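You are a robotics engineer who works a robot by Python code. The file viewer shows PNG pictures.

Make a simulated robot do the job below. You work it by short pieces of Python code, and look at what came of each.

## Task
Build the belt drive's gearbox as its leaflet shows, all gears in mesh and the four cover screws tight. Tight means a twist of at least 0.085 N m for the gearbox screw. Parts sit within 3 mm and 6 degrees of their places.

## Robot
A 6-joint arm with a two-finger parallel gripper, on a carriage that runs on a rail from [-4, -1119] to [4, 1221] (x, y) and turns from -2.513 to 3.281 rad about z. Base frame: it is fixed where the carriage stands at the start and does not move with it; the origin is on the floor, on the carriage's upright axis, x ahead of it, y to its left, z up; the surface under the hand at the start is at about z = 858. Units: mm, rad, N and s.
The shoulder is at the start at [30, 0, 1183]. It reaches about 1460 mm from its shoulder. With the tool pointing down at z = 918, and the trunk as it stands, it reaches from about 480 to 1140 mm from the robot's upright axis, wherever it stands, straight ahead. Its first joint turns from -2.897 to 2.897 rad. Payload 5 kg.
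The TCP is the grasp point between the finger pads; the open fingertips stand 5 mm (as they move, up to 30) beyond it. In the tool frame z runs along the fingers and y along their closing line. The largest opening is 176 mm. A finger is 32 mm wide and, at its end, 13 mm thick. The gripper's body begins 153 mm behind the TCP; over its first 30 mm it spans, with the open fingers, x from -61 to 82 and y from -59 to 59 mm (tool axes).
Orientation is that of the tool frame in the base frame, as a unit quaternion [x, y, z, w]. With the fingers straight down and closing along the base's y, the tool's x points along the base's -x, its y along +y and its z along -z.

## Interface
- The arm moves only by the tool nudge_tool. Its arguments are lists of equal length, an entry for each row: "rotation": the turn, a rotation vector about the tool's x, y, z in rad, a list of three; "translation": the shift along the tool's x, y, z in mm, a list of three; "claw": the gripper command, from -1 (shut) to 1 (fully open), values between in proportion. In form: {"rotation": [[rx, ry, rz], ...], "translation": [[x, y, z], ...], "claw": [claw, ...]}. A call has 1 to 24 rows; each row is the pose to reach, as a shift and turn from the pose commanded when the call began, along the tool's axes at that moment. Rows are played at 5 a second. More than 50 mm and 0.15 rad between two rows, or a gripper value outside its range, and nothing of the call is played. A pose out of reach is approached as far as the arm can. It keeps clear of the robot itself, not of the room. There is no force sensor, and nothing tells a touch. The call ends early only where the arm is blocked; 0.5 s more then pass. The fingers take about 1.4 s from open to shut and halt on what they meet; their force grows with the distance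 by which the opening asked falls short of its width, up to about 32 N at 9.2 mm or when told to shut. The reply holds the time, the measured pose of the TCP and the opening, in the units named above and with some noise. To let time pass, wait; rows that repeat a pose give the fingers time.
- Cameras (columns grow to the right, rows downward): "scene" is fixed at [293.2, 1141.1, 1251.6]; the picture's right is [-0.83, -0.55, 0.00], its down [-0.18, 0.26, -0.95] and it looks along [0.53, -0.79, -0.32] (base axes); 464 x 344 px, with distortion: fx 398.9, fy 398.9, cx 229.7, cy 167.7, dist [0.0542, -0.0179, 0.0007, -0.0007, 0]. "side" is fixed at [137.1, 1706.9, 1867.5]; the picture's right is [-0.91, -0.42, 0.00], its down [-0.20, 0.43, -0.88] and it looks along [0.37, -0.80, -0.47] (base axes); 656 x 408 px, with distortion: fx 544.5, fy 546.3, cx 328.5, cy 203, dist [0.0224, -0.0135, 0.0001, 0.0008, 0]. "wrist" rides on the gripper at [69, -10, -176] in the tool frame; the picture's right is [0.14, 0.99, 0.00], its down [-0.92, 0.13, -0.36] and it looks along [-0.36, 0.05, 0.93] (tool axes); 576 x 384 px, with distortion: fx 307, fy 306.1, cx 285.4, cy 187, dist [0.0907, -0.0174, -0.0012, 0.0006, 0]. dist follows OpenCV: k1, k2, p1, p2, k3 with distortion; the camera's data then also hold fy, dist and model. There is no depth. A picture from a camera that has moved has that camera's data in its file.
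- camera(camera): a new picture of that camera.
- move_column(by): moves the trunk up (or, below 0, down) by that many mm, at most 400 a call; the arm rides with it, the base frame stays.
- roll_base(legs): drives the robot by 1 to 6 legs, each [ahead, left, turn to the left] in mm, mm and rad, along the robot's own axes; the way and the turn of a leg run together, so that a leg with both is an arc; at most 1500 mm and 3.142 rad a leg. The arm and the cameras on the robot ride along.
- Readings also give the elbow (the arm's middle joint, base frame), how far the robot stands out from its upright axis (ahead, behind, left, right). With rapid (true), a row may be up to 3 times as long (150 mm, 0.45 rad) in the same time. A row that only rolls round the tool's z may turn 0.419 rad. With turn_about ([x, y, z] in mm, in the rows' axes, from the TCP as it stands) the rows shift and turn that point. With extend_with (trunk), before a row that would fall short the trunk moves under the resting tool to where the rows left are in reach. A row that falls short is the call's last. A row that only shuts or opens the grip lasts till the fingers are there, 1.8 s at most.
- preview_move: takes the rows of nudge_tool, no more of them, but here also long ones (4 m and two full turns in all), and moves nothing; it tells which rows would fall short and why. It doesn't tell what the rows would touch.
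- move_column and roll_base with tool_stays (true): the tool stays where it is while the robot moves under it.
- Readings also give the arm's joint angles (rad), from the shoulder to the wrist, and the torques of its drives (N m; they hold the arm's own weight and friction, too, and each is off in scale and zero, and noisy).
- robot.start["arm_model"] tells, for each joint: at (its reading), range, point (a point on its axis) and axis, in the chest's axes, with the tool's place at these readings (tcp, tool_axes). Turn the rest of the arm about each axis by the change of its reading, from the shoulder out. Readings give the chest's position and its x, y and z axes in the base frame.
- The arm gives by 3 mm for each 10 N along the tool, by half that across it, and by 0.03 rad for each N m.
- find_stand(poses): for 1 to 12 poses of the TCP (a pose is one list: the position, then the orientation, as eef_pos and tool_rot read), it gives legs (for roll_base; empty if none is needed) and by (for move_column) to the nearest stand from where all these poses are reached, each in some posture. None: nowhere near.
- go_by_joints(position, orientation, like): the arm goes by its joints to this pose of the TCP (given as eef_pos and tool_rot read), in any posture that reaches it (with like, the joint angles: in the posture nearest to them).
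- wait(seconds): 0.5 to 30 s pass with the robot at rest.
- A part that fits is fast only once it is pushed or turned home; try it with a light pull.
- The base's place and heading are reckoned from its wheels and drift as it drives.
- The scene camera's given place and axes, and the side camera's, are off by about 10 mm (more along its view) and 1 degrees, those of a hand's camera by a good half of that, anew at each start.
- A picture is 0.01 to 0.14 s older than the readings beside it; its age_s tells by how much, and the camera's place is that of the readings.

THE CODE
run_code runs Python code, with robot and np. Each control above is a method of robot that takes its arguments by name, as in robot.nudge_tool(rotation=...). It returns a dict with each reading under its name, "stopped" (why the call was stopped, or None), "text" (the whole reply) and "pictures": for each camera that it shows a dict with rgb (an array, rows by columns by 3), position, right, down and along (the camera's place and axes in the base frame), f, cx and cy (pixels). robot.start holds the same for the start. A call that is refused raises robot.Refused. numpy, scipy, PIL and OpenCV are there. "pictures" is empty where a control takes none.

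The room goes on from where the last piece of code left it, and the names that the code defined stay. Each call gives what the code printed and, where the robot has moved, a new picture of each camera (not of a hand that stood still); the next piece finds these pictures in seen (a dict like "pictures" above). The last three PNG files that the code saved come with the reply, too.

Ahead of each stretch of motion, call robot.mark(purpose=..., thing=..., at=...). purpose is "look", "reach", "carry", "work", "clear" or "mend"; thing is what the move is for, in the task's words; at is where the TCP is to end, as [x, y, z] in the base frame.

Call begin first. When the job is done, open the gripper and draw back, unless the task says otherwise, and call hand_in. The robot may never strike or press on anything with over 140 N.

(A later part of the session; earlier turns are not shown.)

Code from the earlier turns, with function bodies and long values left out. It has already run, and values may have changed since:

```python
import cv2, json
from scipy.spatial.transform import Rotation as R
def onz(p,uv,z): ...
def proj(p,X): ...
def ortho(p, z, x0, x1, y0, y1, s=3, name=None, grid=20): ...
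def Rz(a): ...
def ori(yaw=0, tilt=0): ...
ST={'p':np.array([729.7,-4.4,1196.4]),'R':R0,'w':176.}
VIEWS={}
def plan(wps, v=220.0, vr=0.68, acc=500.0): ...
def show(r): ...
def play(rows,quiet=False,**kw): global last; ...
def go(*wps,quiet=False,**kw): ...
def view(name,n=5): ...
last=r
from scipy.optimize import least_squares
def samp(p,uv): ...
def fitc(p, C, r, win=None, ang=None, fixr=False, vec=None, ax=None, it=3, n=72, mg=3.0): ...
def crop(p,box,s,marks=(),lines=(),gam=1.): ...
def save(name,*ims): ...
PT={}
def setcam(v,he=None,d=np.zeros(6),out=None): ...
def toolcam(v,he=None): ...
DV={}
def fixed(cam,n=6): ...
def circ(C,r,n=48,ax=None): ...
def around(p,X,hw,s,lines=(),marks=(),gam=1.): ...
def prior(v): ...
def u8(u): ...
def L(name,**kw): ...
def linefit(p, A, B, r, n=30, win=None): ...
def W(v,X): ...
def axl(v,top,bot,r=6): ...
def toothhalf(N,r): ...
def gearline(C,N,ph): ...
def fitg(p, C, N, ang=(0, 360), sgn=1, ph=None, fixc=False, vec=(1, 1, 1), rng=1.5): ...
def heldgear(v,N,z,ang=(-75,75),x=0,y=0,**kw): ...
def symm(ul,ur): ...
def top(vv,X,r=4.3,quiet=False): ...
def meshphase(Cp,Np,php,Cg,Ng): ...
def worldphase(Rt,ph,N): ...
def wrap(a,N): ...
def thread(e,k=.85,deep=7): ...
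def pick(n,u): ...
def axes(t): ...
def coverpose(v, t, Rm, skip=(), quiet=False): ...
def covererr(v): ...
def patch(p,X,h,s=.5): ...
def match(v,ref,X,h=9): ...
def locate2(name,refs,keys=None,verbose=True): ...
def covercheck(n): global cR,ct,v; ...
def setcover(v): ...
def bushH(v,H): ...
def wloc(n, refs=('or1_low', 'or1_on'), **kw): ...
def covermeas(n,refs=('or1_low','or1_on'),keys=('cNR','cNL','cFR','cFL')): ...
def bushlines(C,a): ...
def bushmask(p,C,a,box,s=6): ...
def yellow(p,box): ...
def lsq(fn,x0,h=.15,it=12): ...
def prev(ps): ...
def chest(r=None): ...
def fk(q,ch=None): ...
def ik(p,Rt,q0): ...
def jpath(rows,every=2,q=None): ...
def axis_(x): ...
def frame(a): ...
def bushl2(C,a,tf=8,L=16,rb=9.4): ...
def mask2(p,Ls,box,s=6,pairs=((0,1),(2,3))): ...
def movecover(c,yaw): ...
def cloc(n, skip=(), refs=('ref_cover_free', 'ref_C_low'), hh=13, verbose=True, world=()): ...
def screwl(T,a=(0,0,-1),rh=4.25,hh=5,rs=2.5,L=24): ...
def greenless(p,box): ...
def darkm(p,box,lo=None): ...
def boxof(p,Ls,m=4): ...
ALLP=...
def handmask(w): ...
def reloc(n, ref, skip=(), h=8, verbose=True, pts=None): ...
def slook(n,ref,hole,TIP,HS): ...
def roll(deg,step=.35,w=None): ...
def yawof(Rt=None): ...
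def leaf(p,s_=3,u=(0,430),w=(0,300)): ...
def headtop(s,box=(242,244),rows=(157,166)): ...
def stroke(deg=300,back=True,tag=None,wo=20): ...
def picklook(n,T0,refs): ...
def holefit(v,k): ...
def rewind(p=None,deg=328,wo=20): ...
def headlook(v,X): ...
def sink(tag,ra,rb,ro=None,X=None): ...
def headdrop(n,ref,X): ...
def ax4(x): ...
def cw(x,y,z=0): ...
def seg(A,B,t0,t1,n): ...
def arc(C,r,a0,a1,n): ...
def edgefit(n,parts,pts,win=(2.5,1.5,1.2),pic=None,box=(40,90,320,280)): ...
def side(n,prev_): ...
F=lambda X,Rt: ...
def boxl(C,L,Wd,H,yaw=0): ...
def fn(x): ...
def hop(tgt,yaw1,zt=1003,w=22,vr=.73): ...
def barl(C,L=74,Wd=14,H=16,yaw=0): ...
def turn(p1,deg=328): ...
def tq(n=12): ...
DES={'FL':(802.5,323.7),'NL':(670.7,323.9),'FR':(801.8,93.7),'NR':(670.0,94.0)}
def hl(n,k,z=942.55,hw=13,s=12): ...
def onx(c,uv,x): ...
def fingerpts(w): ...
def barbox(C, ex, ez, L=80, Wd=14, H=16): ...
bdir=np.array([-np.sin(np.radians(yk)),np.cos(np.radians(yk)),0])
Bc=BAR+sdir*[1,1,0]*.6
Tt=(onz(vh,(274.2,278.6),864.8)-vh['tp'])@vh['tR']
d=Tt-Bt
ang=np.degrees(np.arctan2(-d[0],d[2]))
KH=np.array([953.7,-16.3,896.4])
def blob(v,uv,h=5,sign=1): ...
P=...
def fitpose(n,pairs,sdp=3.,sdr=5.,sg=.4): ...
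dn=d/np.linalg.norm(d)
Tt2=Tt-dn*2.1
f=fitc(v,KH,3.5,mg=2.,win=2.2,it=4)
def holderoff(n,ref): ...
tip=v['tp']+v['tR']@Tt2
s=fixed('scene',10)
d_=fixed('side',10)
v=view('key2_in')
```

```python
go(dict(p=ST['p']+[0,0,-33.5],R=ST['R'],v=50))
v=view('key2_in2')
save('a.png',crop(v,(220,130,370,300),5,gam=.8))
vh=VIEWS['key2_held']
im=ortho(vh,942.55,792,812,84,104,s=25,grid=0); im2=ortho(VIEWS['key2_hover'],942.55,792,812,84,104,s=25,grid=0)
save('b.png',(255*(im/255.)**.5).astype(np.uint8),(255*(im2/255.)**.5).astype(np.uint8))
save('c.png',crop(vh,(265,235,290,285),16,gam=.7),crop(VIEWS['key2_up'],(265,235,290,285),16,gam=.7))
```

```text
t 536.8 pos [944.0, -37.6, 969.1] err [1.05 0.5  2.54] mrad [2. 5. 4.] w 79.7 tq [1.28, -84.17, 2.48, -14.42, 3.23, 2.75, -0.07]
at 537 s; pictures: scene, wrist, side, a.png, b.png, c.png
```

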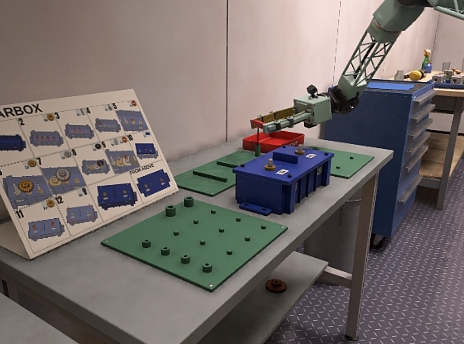

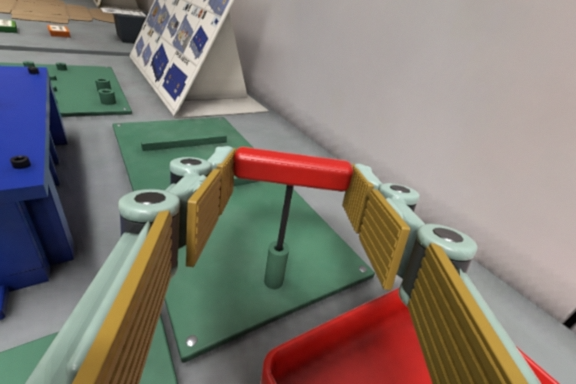

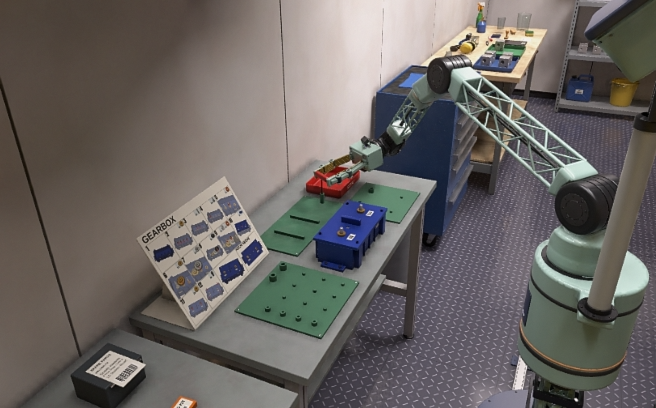

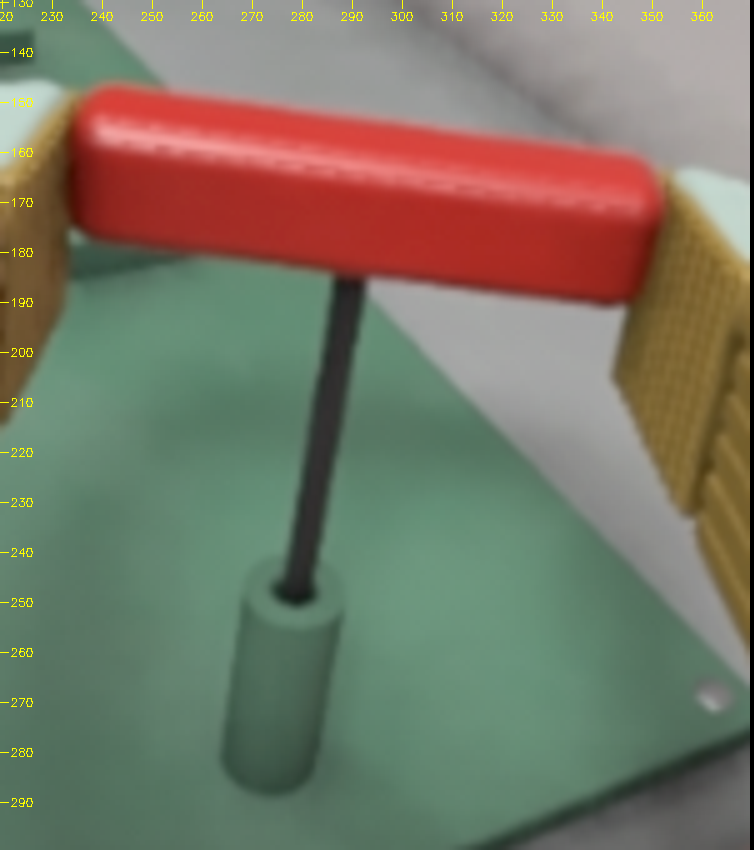

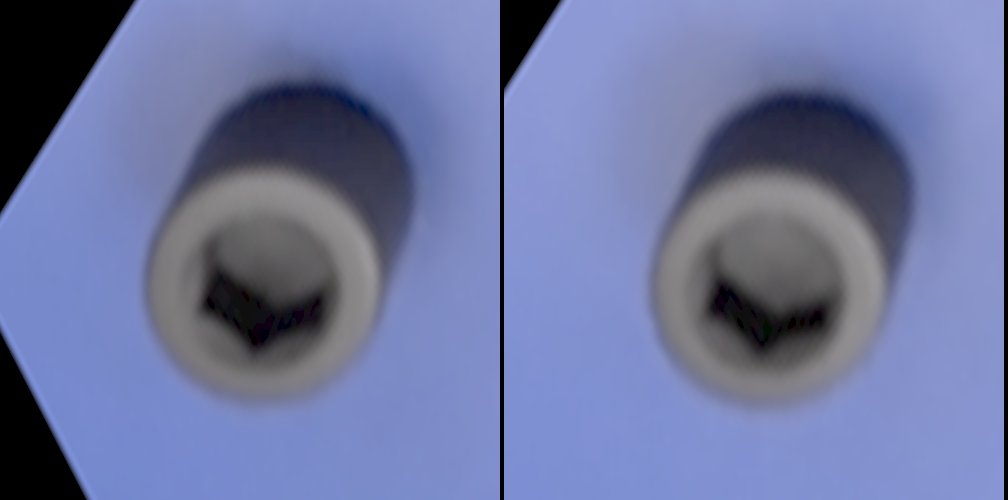

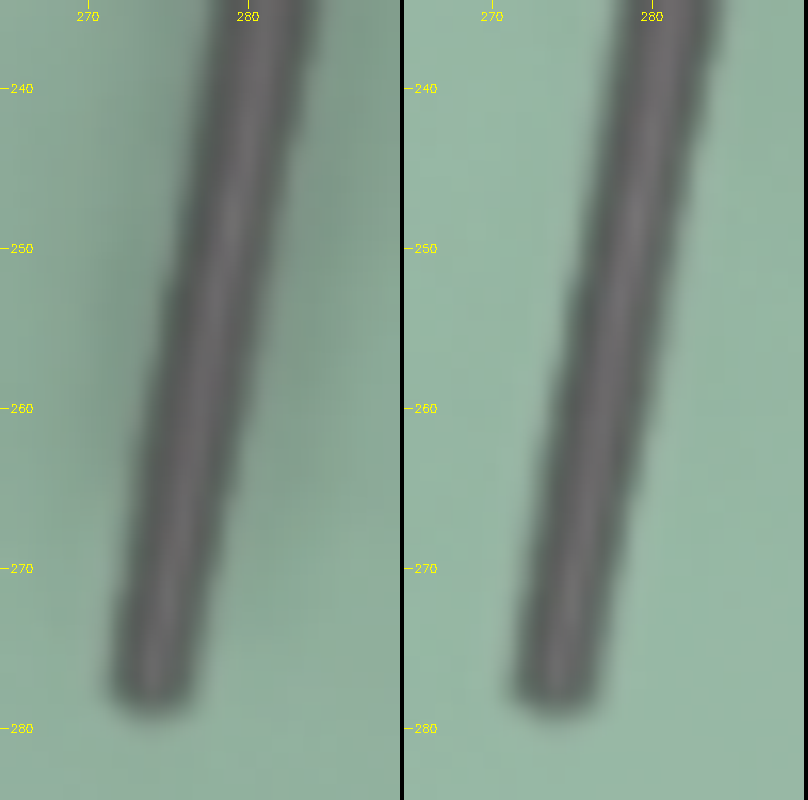

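```python
def width(v,A,B,t0=.25,t1=.85,n=60):
    # integrated width of a dark rod, in mm
    out=[]
    for t in np.linspace(t0,t1,n):
        X=A+(B-A)*t; ax=(B-A)/np.linalg.norm(B-A); l=X-v['position']; nr=np.cross(ax,l); nr/=np.linalg.norm(nr)
        s=np.linspace(-6,6,121); I=samp(v,proj(v,X+s[:,None]*nr)).mean(1); out.append(I)
    I=np.mean(out,0); return s,I
import matplotlib
```

```text
Traceback (most recent call last):
  File "code221", line 8, in <module>
    import matplotlib
ModuleNotFoundError: No module named 'matplotlib'
at 537 s; pictures: none, as the robot has not moved
```

```python
A=np.r_[Bc[:2],864.5]; B=np.array([740.6,-102,864.5])
for n in ['key2_held','key2_hover','FR6_free','FR6_o','NR6_b','NR6_free']:
    v=VIEWS[n]; s_,I=width(v,A,B,.45,.9); ax=(B-A)/np.linalg.norm(B-A); l=v['position']-(A+B)/2; l-=ax*(l@ax); sl=np.degrees(np.arctan2(l@bdir,l[2]))
    Il=(I/255)**2.2; bg=np.interp(s_,[-5.5,5.5],[Il[:10].mean(),Il[-10:].mean()]); mn=Il.min(); f=(bg-Il)/(bg-mn); k=np.where(f>.5)[0]
    f2=(np.interp(s_,[-5.5,5.5],[I[:10].mean(),I[-10:].mean()])-I); f2/=f2.max(); k2=np.where(f2>.5)[0]
    print(n,'slant',sl.round(),'w lin',(s_[k[-1]]-s_[k[0]]).round(2),'w gam',(s_[k2[-1]]-s_[k2[0]]).round(2),I[20:101:4].round().astype(int))
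def sock(n,k,z=942.3,s=25,g=.5):
    x,y=DES[k]; im=ortho(VIEWS[n],z,x-6,x+6,y-6,y+6,s=s,grid=0).astype(float).mean(2); lo,hi=np.percentile(im[90:210,90:210],[1,99]); im=np.clip((im-lo)/(hi-lo+8)*220,0,255).astype(np.uint8); im=np.dstack([im]*3).copy(); cv2.putText(im,n+' '+k,(4,14),0,.45,(255,255,0),1); return im
save('a.png',sock('key2_held','FR'),sock('FR6_free','FR'),sock('FR6_o','FR'),sock('FR6_free','NR'))
save('b.png',sock('NR6_free','NR'),sock('FR6_o','NR'),sock('NL6_free','NR'),sock('NL6_free','NL'))
save('c.png',sock('FL6_o','NL'),sock('FL6_o','FL'),sock('FL_o','FL'),crop(VIEWS['key2_in2'],(5,150,40,180),10,gam=.6))
```

```text
key2_held slant -4.0 w lin 5.4 w gam 5.0 [107 103  92  76  63  56  55  60  66  71  71  66  61  59  64  76  91 102 107 109 109]
key2_hover slant -4.0 w lin 5.4 w gam 5.1 [113 108  96  81  67  59  58  62  68  73  73  68  63  62  67  80  95 107 113 115 115]
FR6_free slant -10.0 w lin 5.8 w gam 5.4 [ 95  86  73  62  55  55  59  65  69  72  71  66  62  62  70  84  99 110 116 118 118]
FR6_o slant -5.0 w lin 5.5 w gam 5.1 [108 103  92  77  62  53  52  56  62  67  68  64  58  55  60  72  88 101 108 111 112]
NR6_b slant -27.0 w lin 7.5 w gam 6.2 [ 54  51  50  46  37  27  26  39  58  71  76  77  77  76  69  58  56  68  89 105 110]
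NR6_free slant -26.0 w lin 7.2 w gam 6.0 [ 54  52  49  42  32  27  35  52  67  74  76  77  76  70  59  54  63  83 102 111 112]
at 537 s; pictures: a.png, b.png, c.png
```

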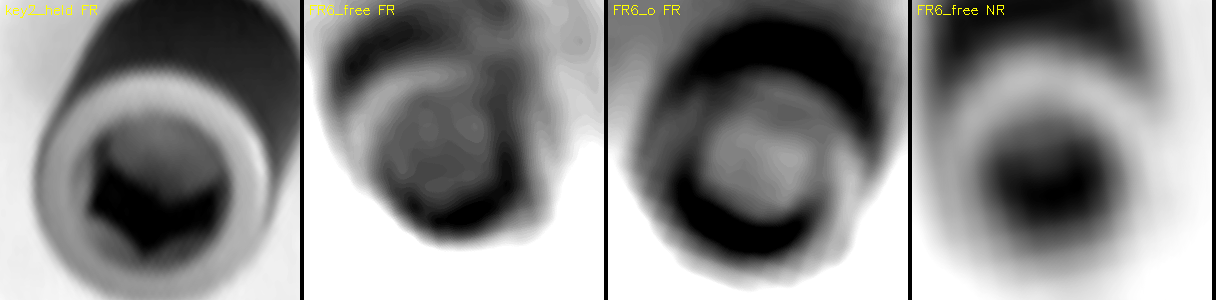

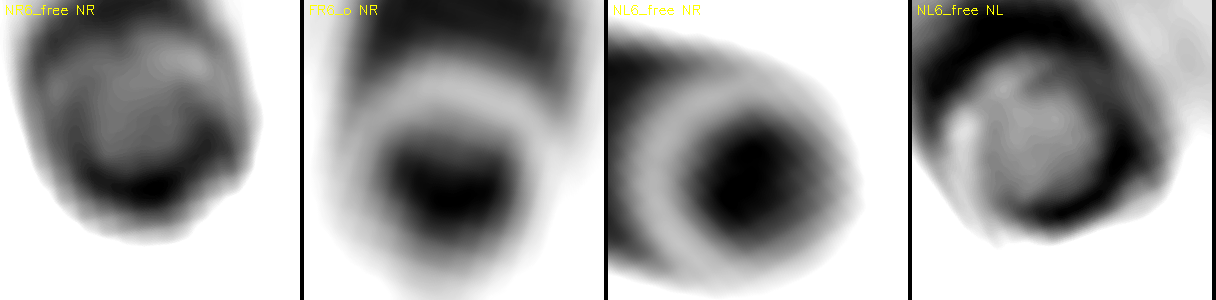

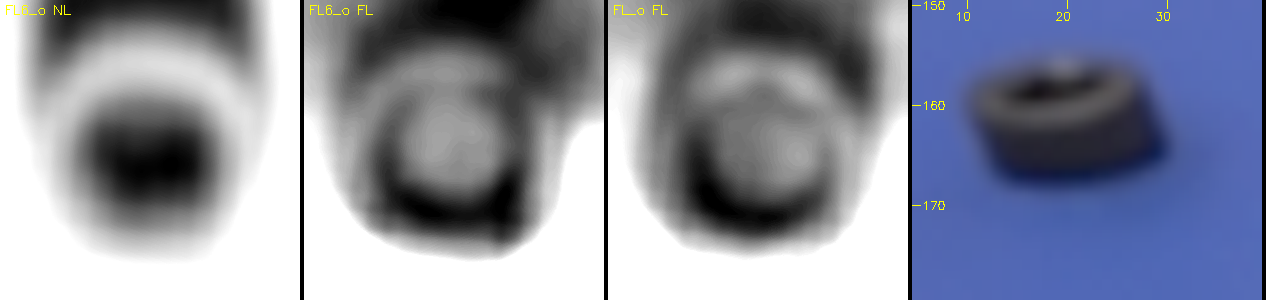

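```python
robot.mark(purpose="reach",thing="hex key",at=[954,-16.5,979.5])
p0=ST['p'].copy(); R0_=ST['R']
play([(p0+[0,0,-2.5],R0_,62),(p0+[0,0,-2.5],R0_,96)],quiet=True); show(last)
v=view('key2_free')
save('a.png',crop(v,(215,130,375,300),5,gam=.8))
Bw=np.array([953.7,-16.3,965.5]); H0=R0_.inv().apply(Bw-ST['p']); H1=np.array([0,0,14.]); off=np.array([1.2,-.8,0])
print(H0)
n=13; rows=[]
for i in range(1,n+1):
    t=i/n; t=t*t*(3-2*t)*.6+t*.4; Rt=ori(-122,-ang*(1-t)); rows.append((Bw+off*t-Rt.apply(H0+(H1-H0)*t),Rt,96))
print(max((rows[i][1].inv()*rows[i+1][1]).magnitude() for i in range(n-1)))
jpath(rows);
```

```text
t 537.6 pos [943.2, -37.7, 964.5] err [0.25 0.4  0.44] mrad [ 1. -4.  3.] w 95.6 tq [2.07, -81.53, 2.47, -12.01, 2.49, 2.75, -0.11] 
[ 6.42 -2.44 23.36]
0.13603899699404717
0 [943. -38. 966.] [0.66 1.16 1.34 1.34 1.42 0.65]
2 [944. -36. 970.] [0.63 1.09 1.37 1.23 1.27 0.73]
4 [946. -33. 975.] [0.58 1.   1.38 1.05 1.1  0.88]
6 [948. -28. 979.] [0.51 0.94 1.37 0.78 0.96 1.13]
8 [951. -23. 980.] [0.42 0.91 1.33 0.45 0.9  1.44]
10 [954. -19. 980.] [0.34 0.91 1.28 0.17 0.93 1.7 ]
12 [955. -17. 980.] [0.29 0.93 1.23 0.   0.98 1.84]
12 [955. -17. 980.] [0.29 0.93 1.23 0.   0.98 1.84]
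max step [0.04 0.04 0.03 0.17 0.09 0.15]
at 538 s; pictures: scene, wrist, side, a.png
```

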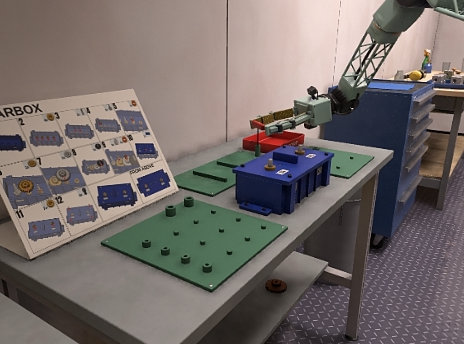

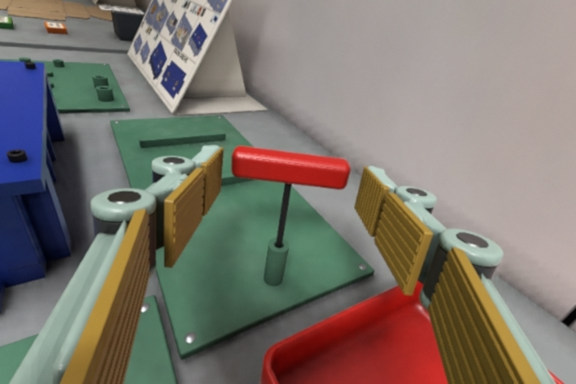

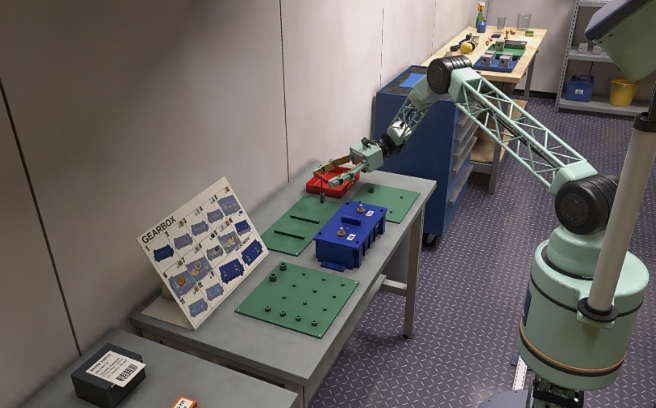

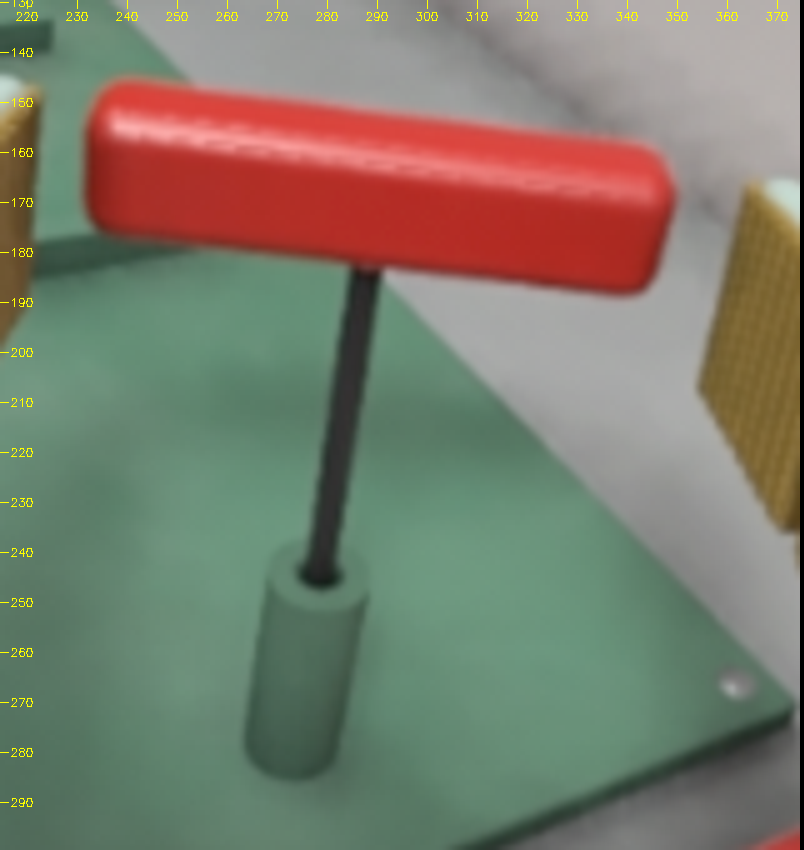

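```python
play(rows)
v=L('key3_down')
a=VIEWS['key_down']
f=fitc(v,KH,8,mg=2.,win=2.2,it=4); print(None if f is None else (f['C'],f['r'],f['mad']))
bd=Rz(np.radians(-122)).apply([0,1,0])
save('a.png',crop(v,(205,120,385,235),6,lines=[(proj(v,l),(0,255,255)) for l in barbox(Bw,bd,[0,0,-1])+[circ(KH,8),circ(KH,3.4)]],gam=.8))
print('bar in tool',(Bw-v['tp'])@v['tR'])
```

```text
t 540.7 pos [956.0, -17.7, 980.5] err [ 1.1 -0.6  1. ] mrad [ 3. -5.  1.] w 95.6 tq [1.75, -78.85, 2.79, -17.93, 0.37, 0.16, -0.02] 
key3_down loc {} 
  tool [956.14 -16.86 981.06] tool-cmd [1.24 0.24 1.56] mrad [ 3.24 -5.41  0.74] sd [0.62 0.62 0.62]
(array([953.94, -16.48, 896.4 ]), np.float64(8.452830258635986), np.float64(0.12482413659377922))
bar in tool [-0.9  -2.41 15.55]
at 541 s; pictures: scene, wrist, side, a.png
```

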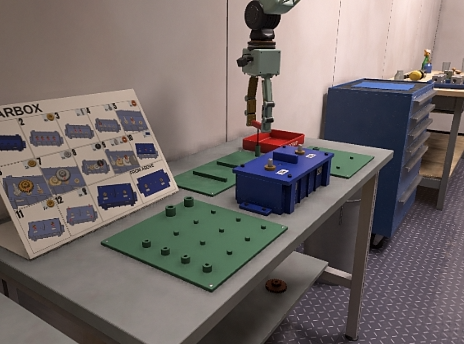

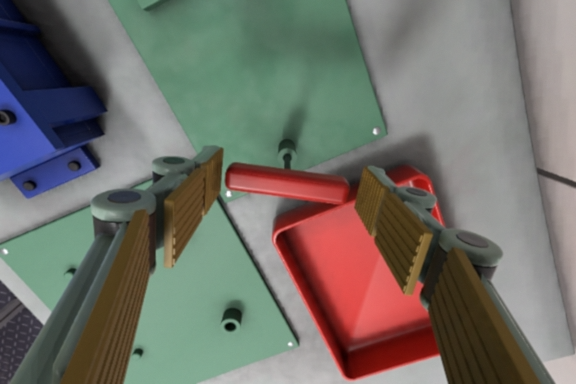

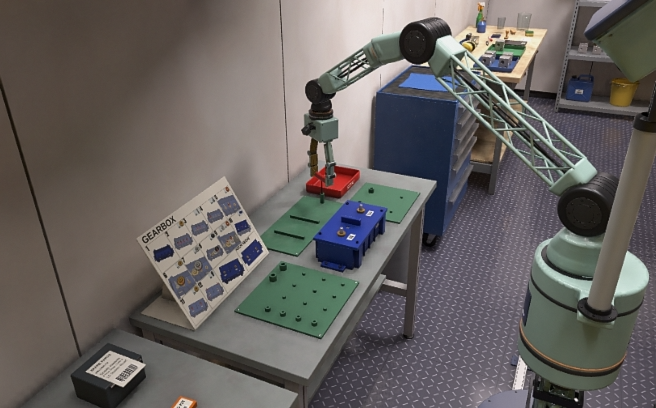

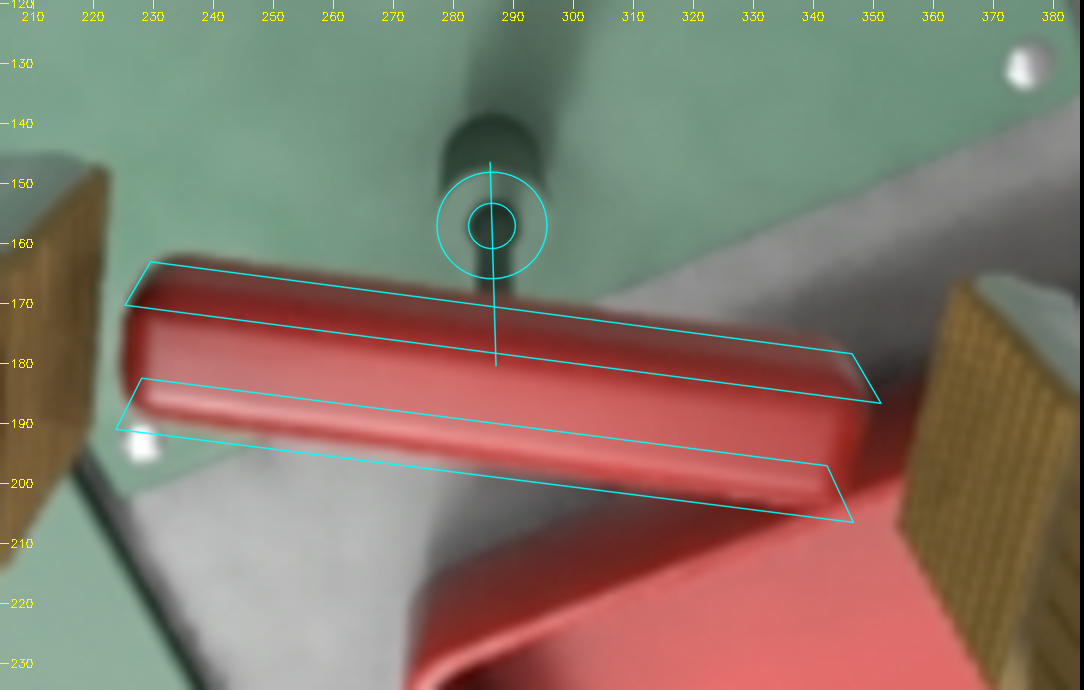

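```python
p=ST['p']+[-1.8,1.1,0]
play([(p,ST['R'],88),(p,ST['R'],62)])
v=L('key3_held')
f=fitc(v,KH,8.4,mg=2.,win=2.2,it=4); print(f['C'],f['r'],f['mad'],'holder in tool',(f['C']-v['tp'])@v['tR'])
save('a.png',crop(v,(205,120,385,235),6,lines=[(proj(v,l),(0,255,255)) for l in barbox(Bw,bd,[0,0,-1])+[circ(KH,8),circ(KH,3.4)]],gam=.8))
```

```text
t 541.5 pos [952.8, -16.9, 979.8] err [-0.3 -0.9  0.3] mrad [ 3. -5.  1.] w 79.6 tq [1.84, -79.33, 2.1, -17.64, 0.24, 0.21, 0.1] 
key3_held loc {} 
  tool [953.01 -15.83 980.16] tool-cmd [-0.09  0.17  0.66] mrad [ 2.32 -5.76  0.84] sd [0.62 0.62 0.62]
[954.25 -16.53 896.4 ] 8.429370339119876 0.11766483024016594 holder in tool [-0.36  1.11 83.76]
at 542 s; pictures: scene, wrist, side, a.png
```

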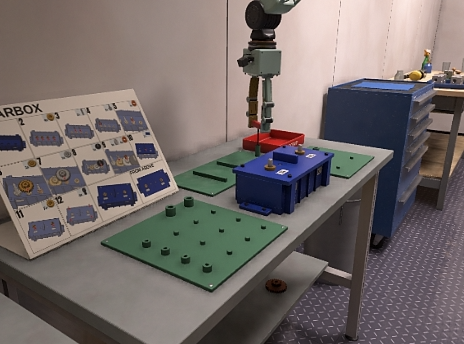

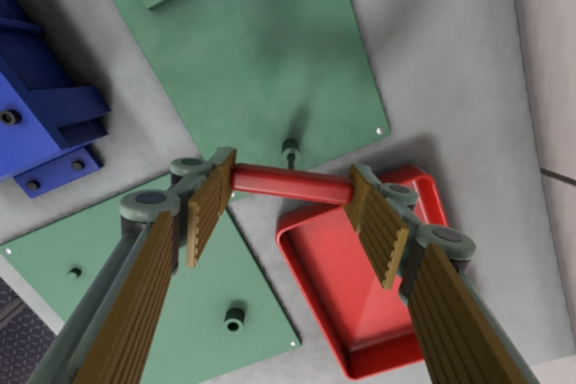

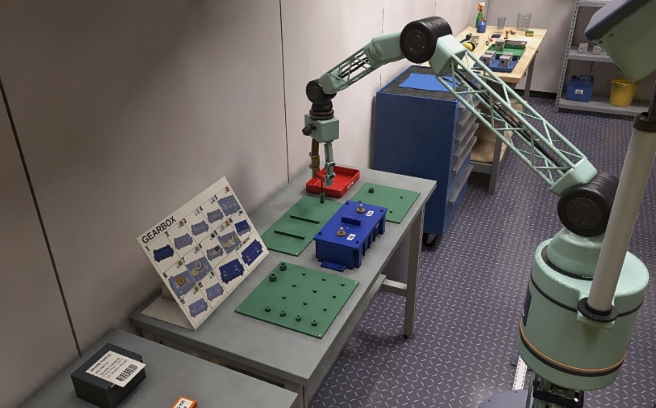

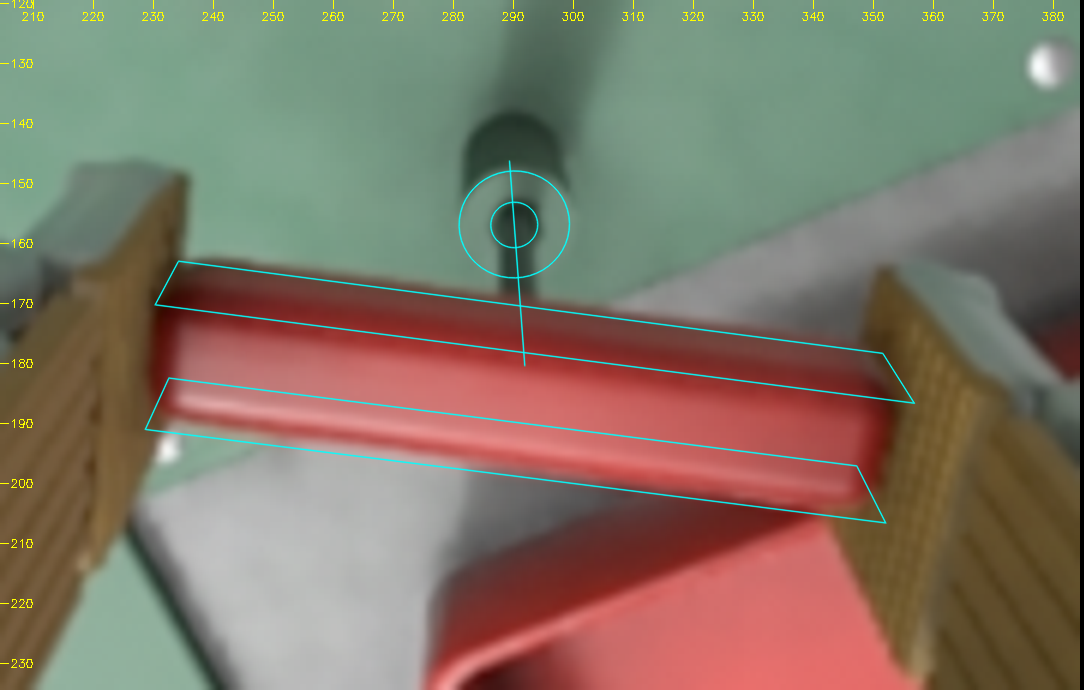

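```python
robot.mark(purpose="carry",thing="hex key, to the far right cover screw",at=[801.3,93.8,1071])
go(dict(p=ST['p']+[.5,-.3,52],R=ST['R'],v=60))
v=view('key3_up')
save('a.png',crop(VIEWS['key3_held'],(225,130,360,215),4,gam=.8),crop(v,(225,130,360,215),4,gam=.8))
save('b.png',crop(v,(275,130,305,175),18,gam=.7))
```

```text
t 542.9 pos [952.3, -15.2, 1032.8] err [-1.3  1.1  1.3] mrad [ 3. -5.  1.] w 79.6 tq [1.98, -76.73, 2.28, -18.36, 0.31, 0.19, 0.02]
at 543 s; pictures: scene, wrist, side, a.png, b.png
```

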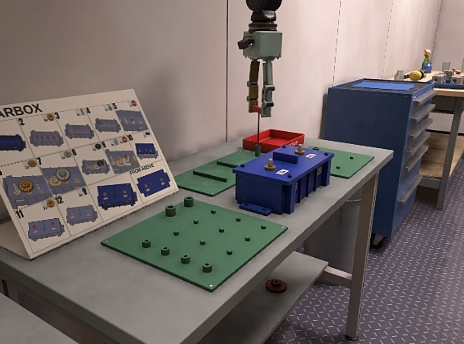

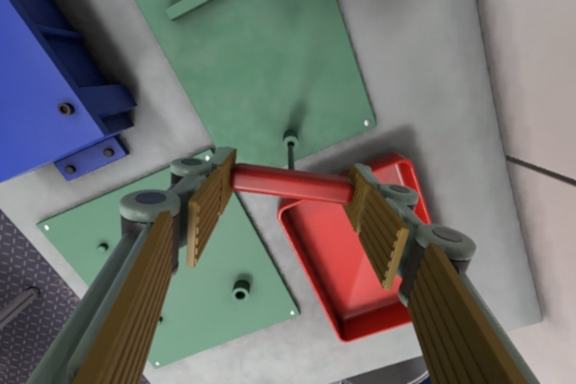

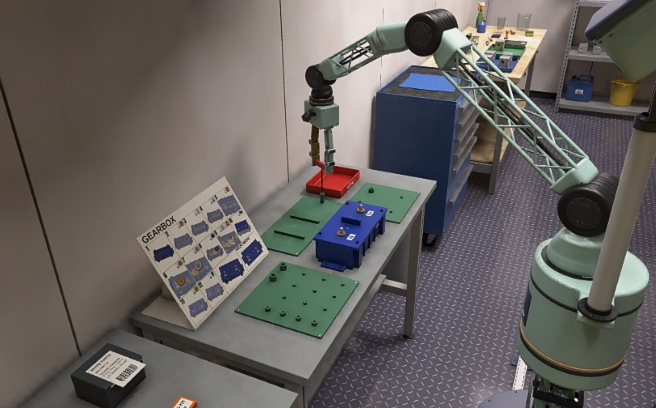

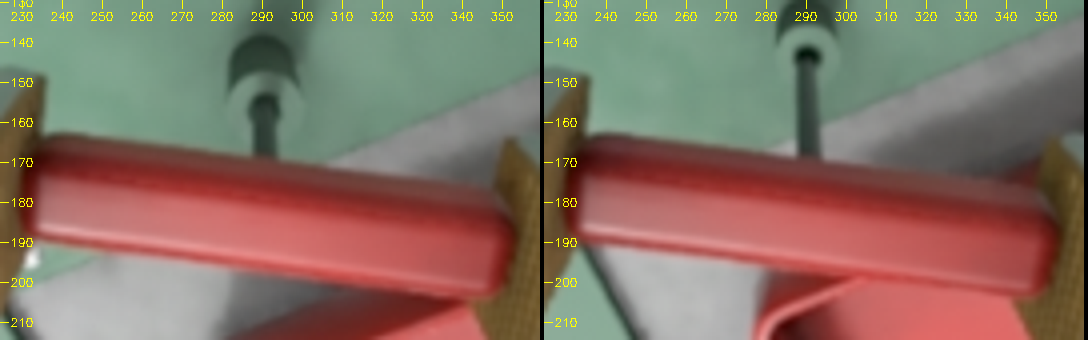

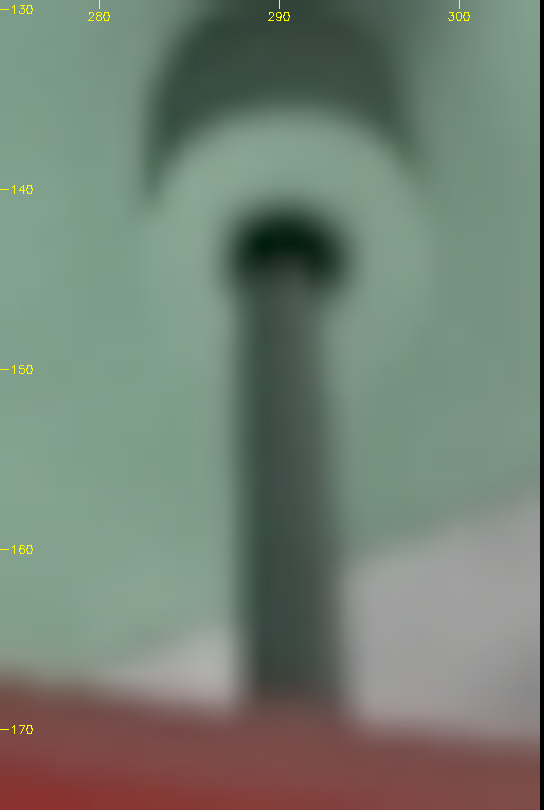

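```python
tc=toolcam(VIEWS['key3_up']); TK=onz(tc,(289.9,146.6),123.6); print('tip in tool',TK)
HEAD={'FR':np.array([801.3,93.8,942.55]),'NR':np.array([670.1,94.0,942.55]),'NL':np.array([670.5,323.9,942.55]),'FL':np.array([802.4,323.7,942.55])}
Rt=ori(-98); pt=HEAD['FR']+[0,0,7]-Rt.apply(TK)
rows=plan([dict(p=np.array([945,-10,1095.]),R=ori(-120),r=30),dict(p=pt+[0,0,22],R=Rt,r=15),dict(p=pt,R=Rt,v=60)],v=180)
for p,q,w in rows: print((p+q.apply(TK)).round(0),end=' ')
play(rows)
v=L('kFR_hover')
tip=v['tp']+v['tR']@TK; print('tip',tip,'to head',HEAD['FR']-tip)
save('a.png',around(v,HEAD['FR'],(14,18),20,lines=[circ(HEAD['FR'],4.8),circ(tip,2.4)],gam=.6),around(v,HEAD['FR'],(14,18),20,gam=.6))
```

```text
tip in tool [ -0.78   0.88 123.6 ]
[952. -16. 921.] [947. -13. 951.] [931.  -1. 970.] [904.  19. 971.] [876.  40. 971.] [847.  60. 972.] [819.  81. 972.] [803.  92. 969.] [801.  94. 960.] [801.  94. 950.] t 545.3 pos [801.1, 94.6, 1074.1] err [ 0.56 -0.09  0.95] mrad [ 0.  0. -3.] w 79.6 tq [1.27, -62.95, 2.15, -15.53, 0.18, 0.15, 0.01] 
kFR_hover loc {} 
  tool [ 801.07   94.25 1074.  ] tool-cmd [ 0.53 -0.45  0.85] mrad [-0.71  0.48 -2.59] sd [0.62 0.62 0.62]
tip [801.77  93.26 950.4 ] to head [-0.47  0.54 -7.85]
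at 545 s; pictures: scene, wrist, side, a.png
```

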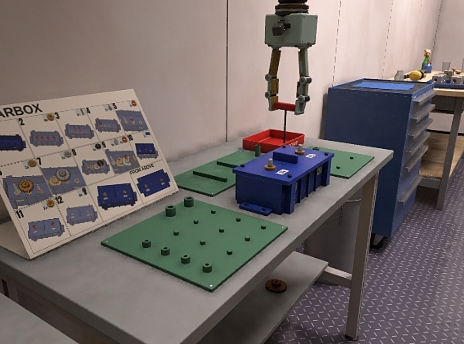

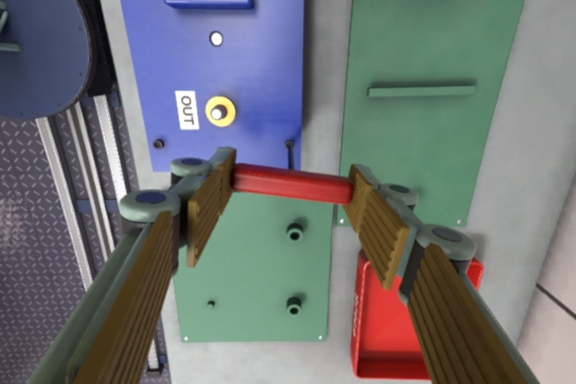

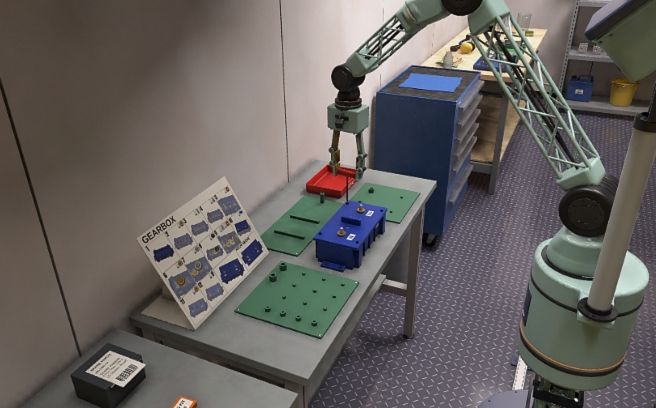

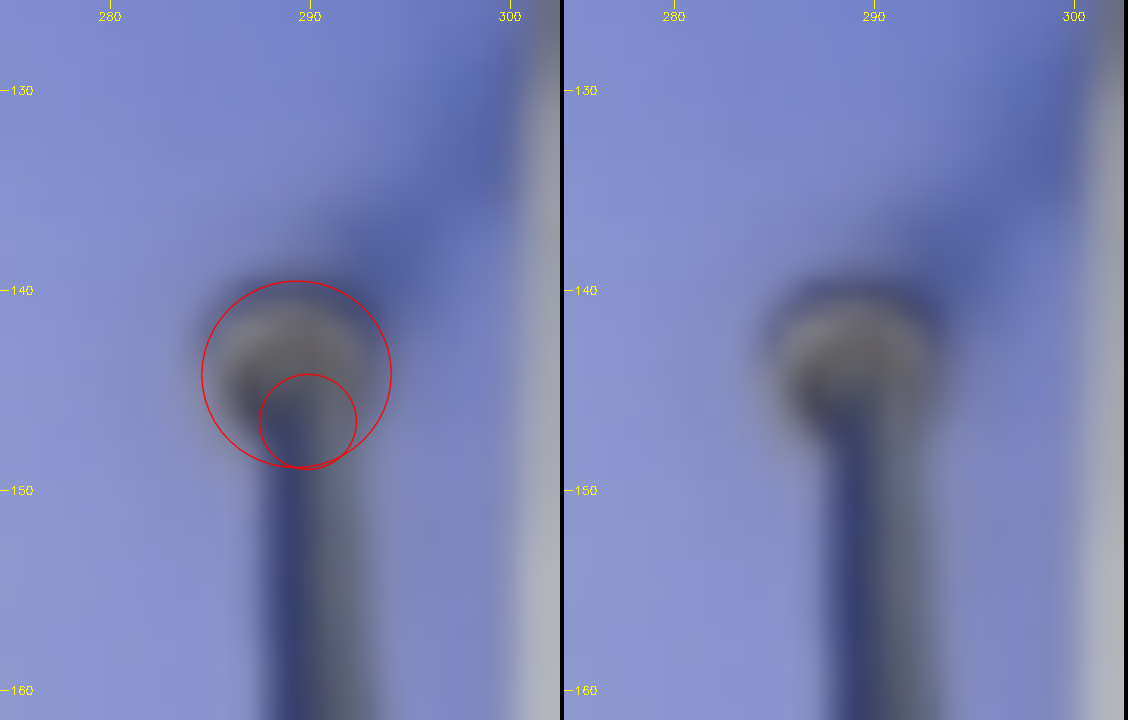

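```python
def klook(n,k,pic='a.png',ref=None):
    v=L(n,quiet=True) if ref is None else reloc(n,ref,verbose=False,pts=KP)
    tip=v['tp']+v['tR']@TK; print(n,'tip',tip.round(2),'to head',(HEAD[k]-tip).round(2),'rz',round((R.from_matrix(v['tR'])*v['cmd']['R'].inv()).as_rotvec()[2]*1000,1))
    if pic:
        tc=toolcam(v); save(pic,around(v,HEAD[k],(12,16),22,lines=[circ(HEAD[k],4.8),circ(tip,2.4)],gam=.6),around(v,HEAD[k],(12,16),22,gam=.6))
    return v
print(ALLP.keys())
KP=dict(ALLP)
robot.mark(purpose="work",thing="hex key into the far right cover screw",at=[800,94.8,1063.5])
go(dict(p=ST['p']+[-.8,.2,-6.3],R=ST['R'],v=25))
v=reloc('kFR_low','kFR_hover',pts=KP)
v=klook('kFR_low','FR',ref='kFR_hover')
```

```text
dict_keys(['q1', 'q2', 'q3', 'q4', 'q5', 'q6', 'q7', 'q8', 'q9', 'q10', 'q11', 'q12', 'q13', 'q14', 'q15', 'q16', 'q17', 'q18', 'q19', 'lo1', 'lo2', 'li1', 'li2', 'ax1', 'ax2', 'hd1', 'hd2', 'bo', 'bi', 's1', 's2', 's3', 'q20', 'q21', 'q22', 'hNL', 'hNR', 'hFR', 'hFL', 'f1', 'f2', 'ft1', 'ft2', 'ra1', 'ra2', 'ft3', 'ft4', 'pg', 'mc3', 'mc2', 'li3', 'm', 'm2', 'tr', 'tr2', 'ft5'])
t 546.1 pos [800.2, 93.9, 1068.8] err [ 0.46 -0.99  1.95] mrad [-2. -1. -3.] w 79.6 tq [2.05, -62.11, 2.19, -15.96, 0.36, 0.15, -0.08] 
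kFR_low 7 patches, rms px 0.06 tool [ 799.98   94.98 1068.79] tool-cmd [0.24 0.08 1.94] mrad [-1.14 -1.81 -3.34] sd [0.18 0.17 0.17]
kFR_low tip [800.96  93.94 945.19] to head [ 0.34 -0.14 -2.64] rz -3.3
at 546 s; pictures: scene, wrist, side, a.png
```

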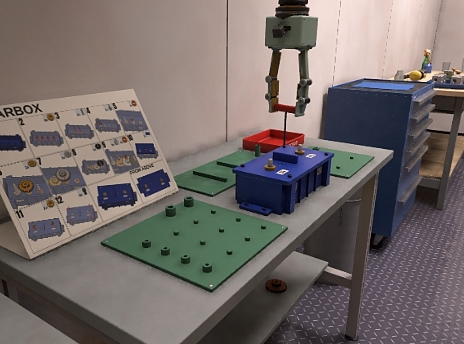

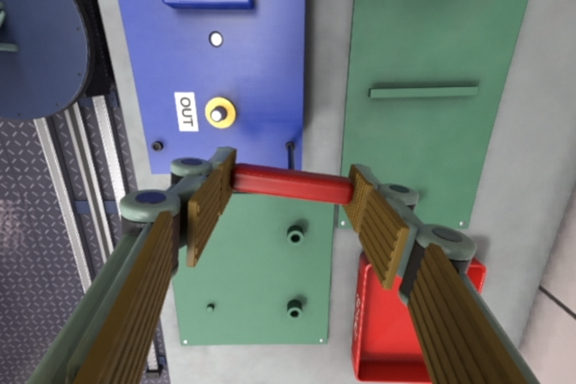

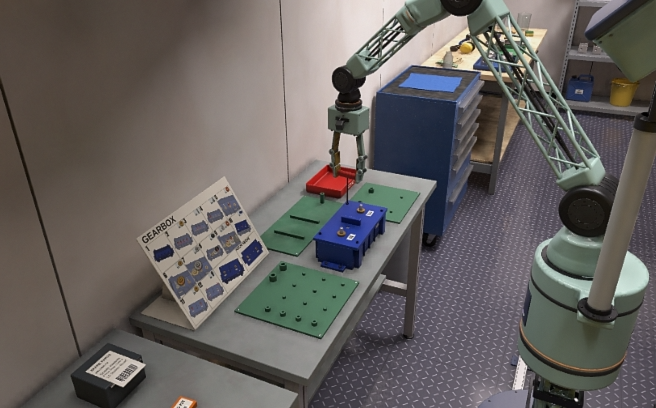

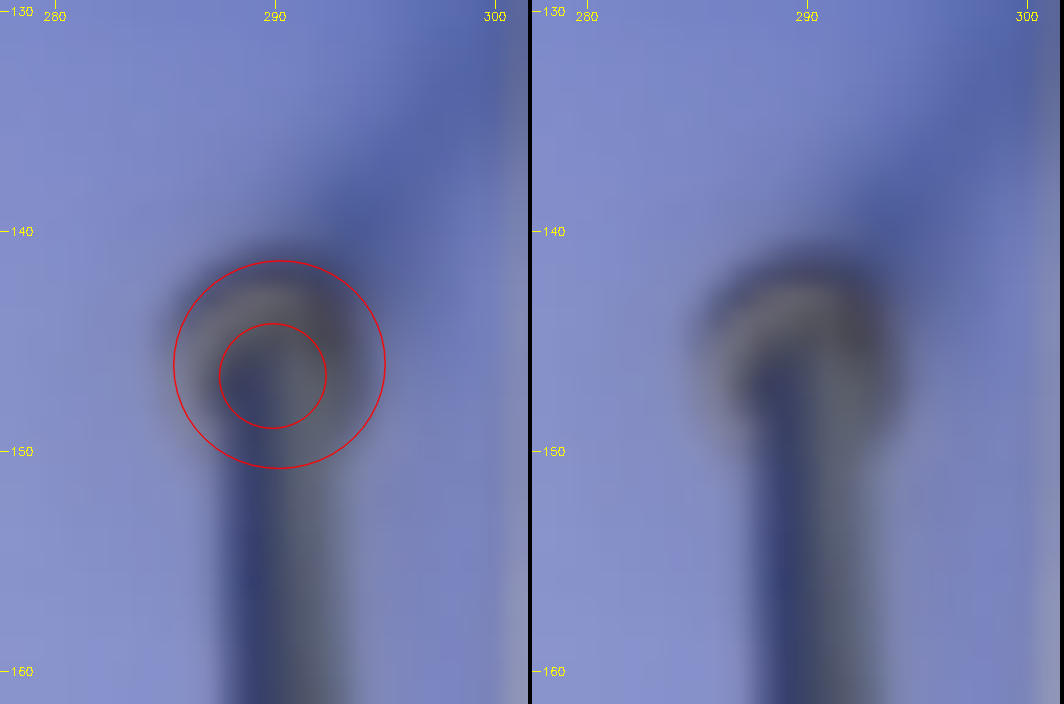

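```python
HEAD['FR']=np.array([800.9,93.35,942.55])
go(dict(p=ST['p']+[0,-.4,-5.5],R=ST['R'],v=15))
v=klook('kFR_in','FR',ref='kFR_hover')
```

```text
t 547.0 pos [799.9, 94.0, 1064.7] err [ 0.16 -0.49  3.35] mrad [ 1. -2. -3.] w 79.6 tq [2.92, -56.89, 2.51, -12.49, 0.27, 0.25, 0.05] 
kFR_in tip [801.11  93.37 942.65] to head [-0.21 -0.02 -0.1 ] rz -2.7
at 547 s; pictures: scene, wrist, side, a.png
```

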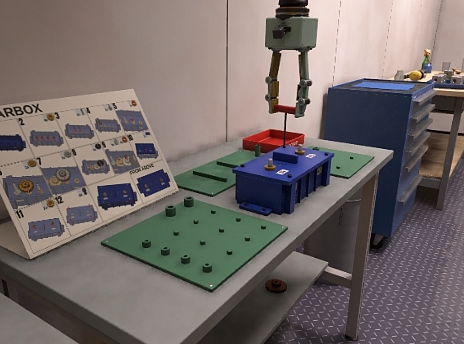

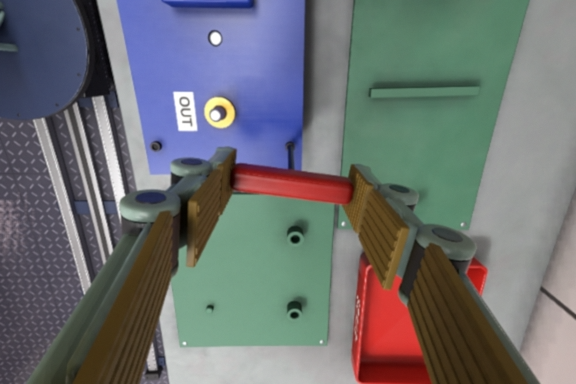

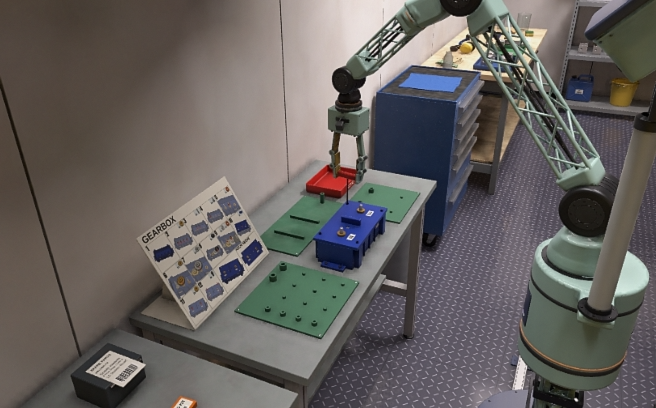

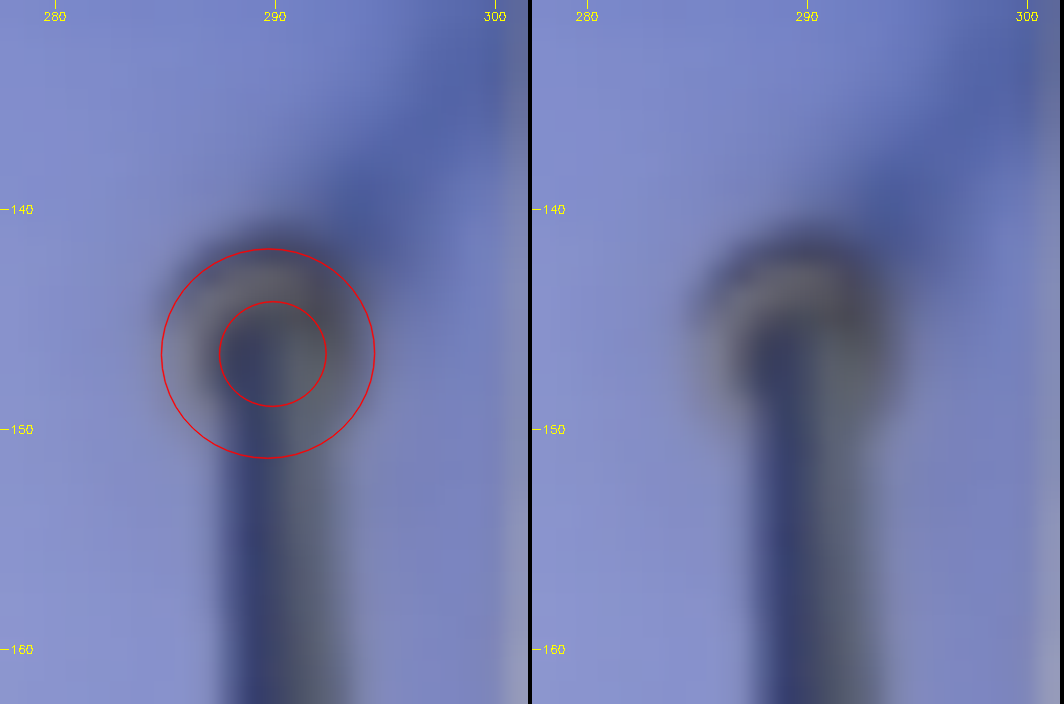

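```python
def barshift(v,ref):
    out=[]
    for c in [(242,179),(342,192)]:
        g=np.stack(np.mgrid[-5:6,-7:8],-1).reshape(-1,2).astype(float); c=np.array(c,float)
        T_=samp(ref,c+g)[:,0]-samp(ref,c+g)[:,1]; 
        # lower silhouette edge of the red bar
        def edge(q):
            s=np.linspace(-24,20,177); I=np.mean([samp(q,np.stack([np.full(177,c[0]+dx),c[1]+s+dx*.13],1)) for dx in(-3,0,3)],0); r=(I[:,0]-I[:,1])/I.sum(1); k=np.where(r>.5*r.max())[0]; return s[k[0]],s[k[-1]]
        out.append(np.array(edge(v))-edge(ref))
    return np.round(out,2).tolist()
KS={}
def kstep(k,deg,ref,dp=(0,0,0)):
    tipc=ST['p']+ST['R'].apply(TK); Rn=Rz(np.radians(-deg))*ST['R']; n=int(np.ceil(abs(deg)/7.))
    rows=[]
    for i in range(1,n+1):
        Ri=Rz(np.radians(-deg*i/n))*ST['R']; rows.append((tipc+np.array(dp,float)*i/n-Ri.apply(TK),Ri,ST['w']))
    r=play(rows,quiet=True); KS[k]=KS.get(k,0)+1; nm=f'k{k}_t{KS[k]}'
    v=reloc(nm,ref,verbose=False,pts=KP); tip=v['tp']+v['tR']@TK
    rz=(R.from_matrix(v['tR'])*ST['R'].inv()).as_rotvec()[2]*1000; rr=(R.from_quat(r['tool_rot'])*ST['R'].inv()).as_rotvec()[2]*1000; t=r['joint torques']
    print(nm,'yaw',round(yawof(),1),'tip-head',(tip-HEAD[k]).round(2),'read z',r['eef_pos'][2],'rz',round(rz,1),round(rr,1),'tq2,4,7',t[1],t[3],t[6],'w',r['grip_width'],'bar',barshift(v,VIEWS['kFR_in']))
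    return tip[2]-HEAD[k][2],rz,t[6],nm
for i in range(8):
    z,rz,t7,nm=kstep('FR',3.5,'kFR_hover')
    if z<-1.2 or rz>11 or abs(t7)>.3: break
v=klook(nm,'FR',ref='kFR_hover')
```

```text
kFR_t1 yaw -101.5 tip-head [ 0.36 -0.03  0.29] read z 1064.7 rz 3.0 -1.9 tq2,4,7 -56.48 -12.37 0.02 w 79.6 bar [[0.25, 0.0], [0.0, 0.25]]
kFR_t2 yaw -105.0 tip-head [ 0.4  -0.02  0.02] read z 1064.7 rz 5.2 3.6 tq2,4,7 -54.95 -11.92 -0.1 w 79.6 bar [[0.0, -0.25], [-0.25, 0.0]]
kFR_t3 yaw -108.5 tip-head [ 0.45 -0.04  0.19] read z 1064.7 rz 2.1 -0.9 tq2,4,7 -56.1 -12.75 -0.06 w 79.6 bar [[0.25, -0.25], [0.0, 0.0]]
kFR_t4 yaw -112.0 tip-head [ 0.33 -0.08 -0.19] read z 1064.6 rz -1.1 1.4 tq2,4,7 -56.33 -13.67 -0.01 w 79.6 bar [[0.25, -0.25], [-0.5, 0.0]]
kFR_t5 yaw -115.5 tip-head [ 0.38 -0.05 -0.33] read z 1064.6 rz -0.2 0.4 tq2,4,7 -56.01 -13.01 -0.01 w 79.6 bar [[0.75, -0.25], [-0.5, 0.0]]
kFR_t6 yaw -119.0 tip-head [ 0.25 -0.02 -0.54] read z 1065.1 rz 0.4 1.4 tq2,4,7 -56.61 -13.82 0.06 w 79.6 bar [[1.0, -0.25], [-0.25, 0.0]]
kFR_t7 yaw -122.5 tip-head [ 0.21 -0.16 -2.53] read z 1062.6 rz 8.5 4.2 tq2,4,7 -57.78 -14.18 -0.02 w 79.6 bar [[1.0, -0.5], [-0.25, 0.0]]
kFR_t7 tip [801.11  93.19 940.02] to head [-0.21  0.16  2.53] rz 8.5
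at 551 s; pictures: scene, wrist, side, a.png
```

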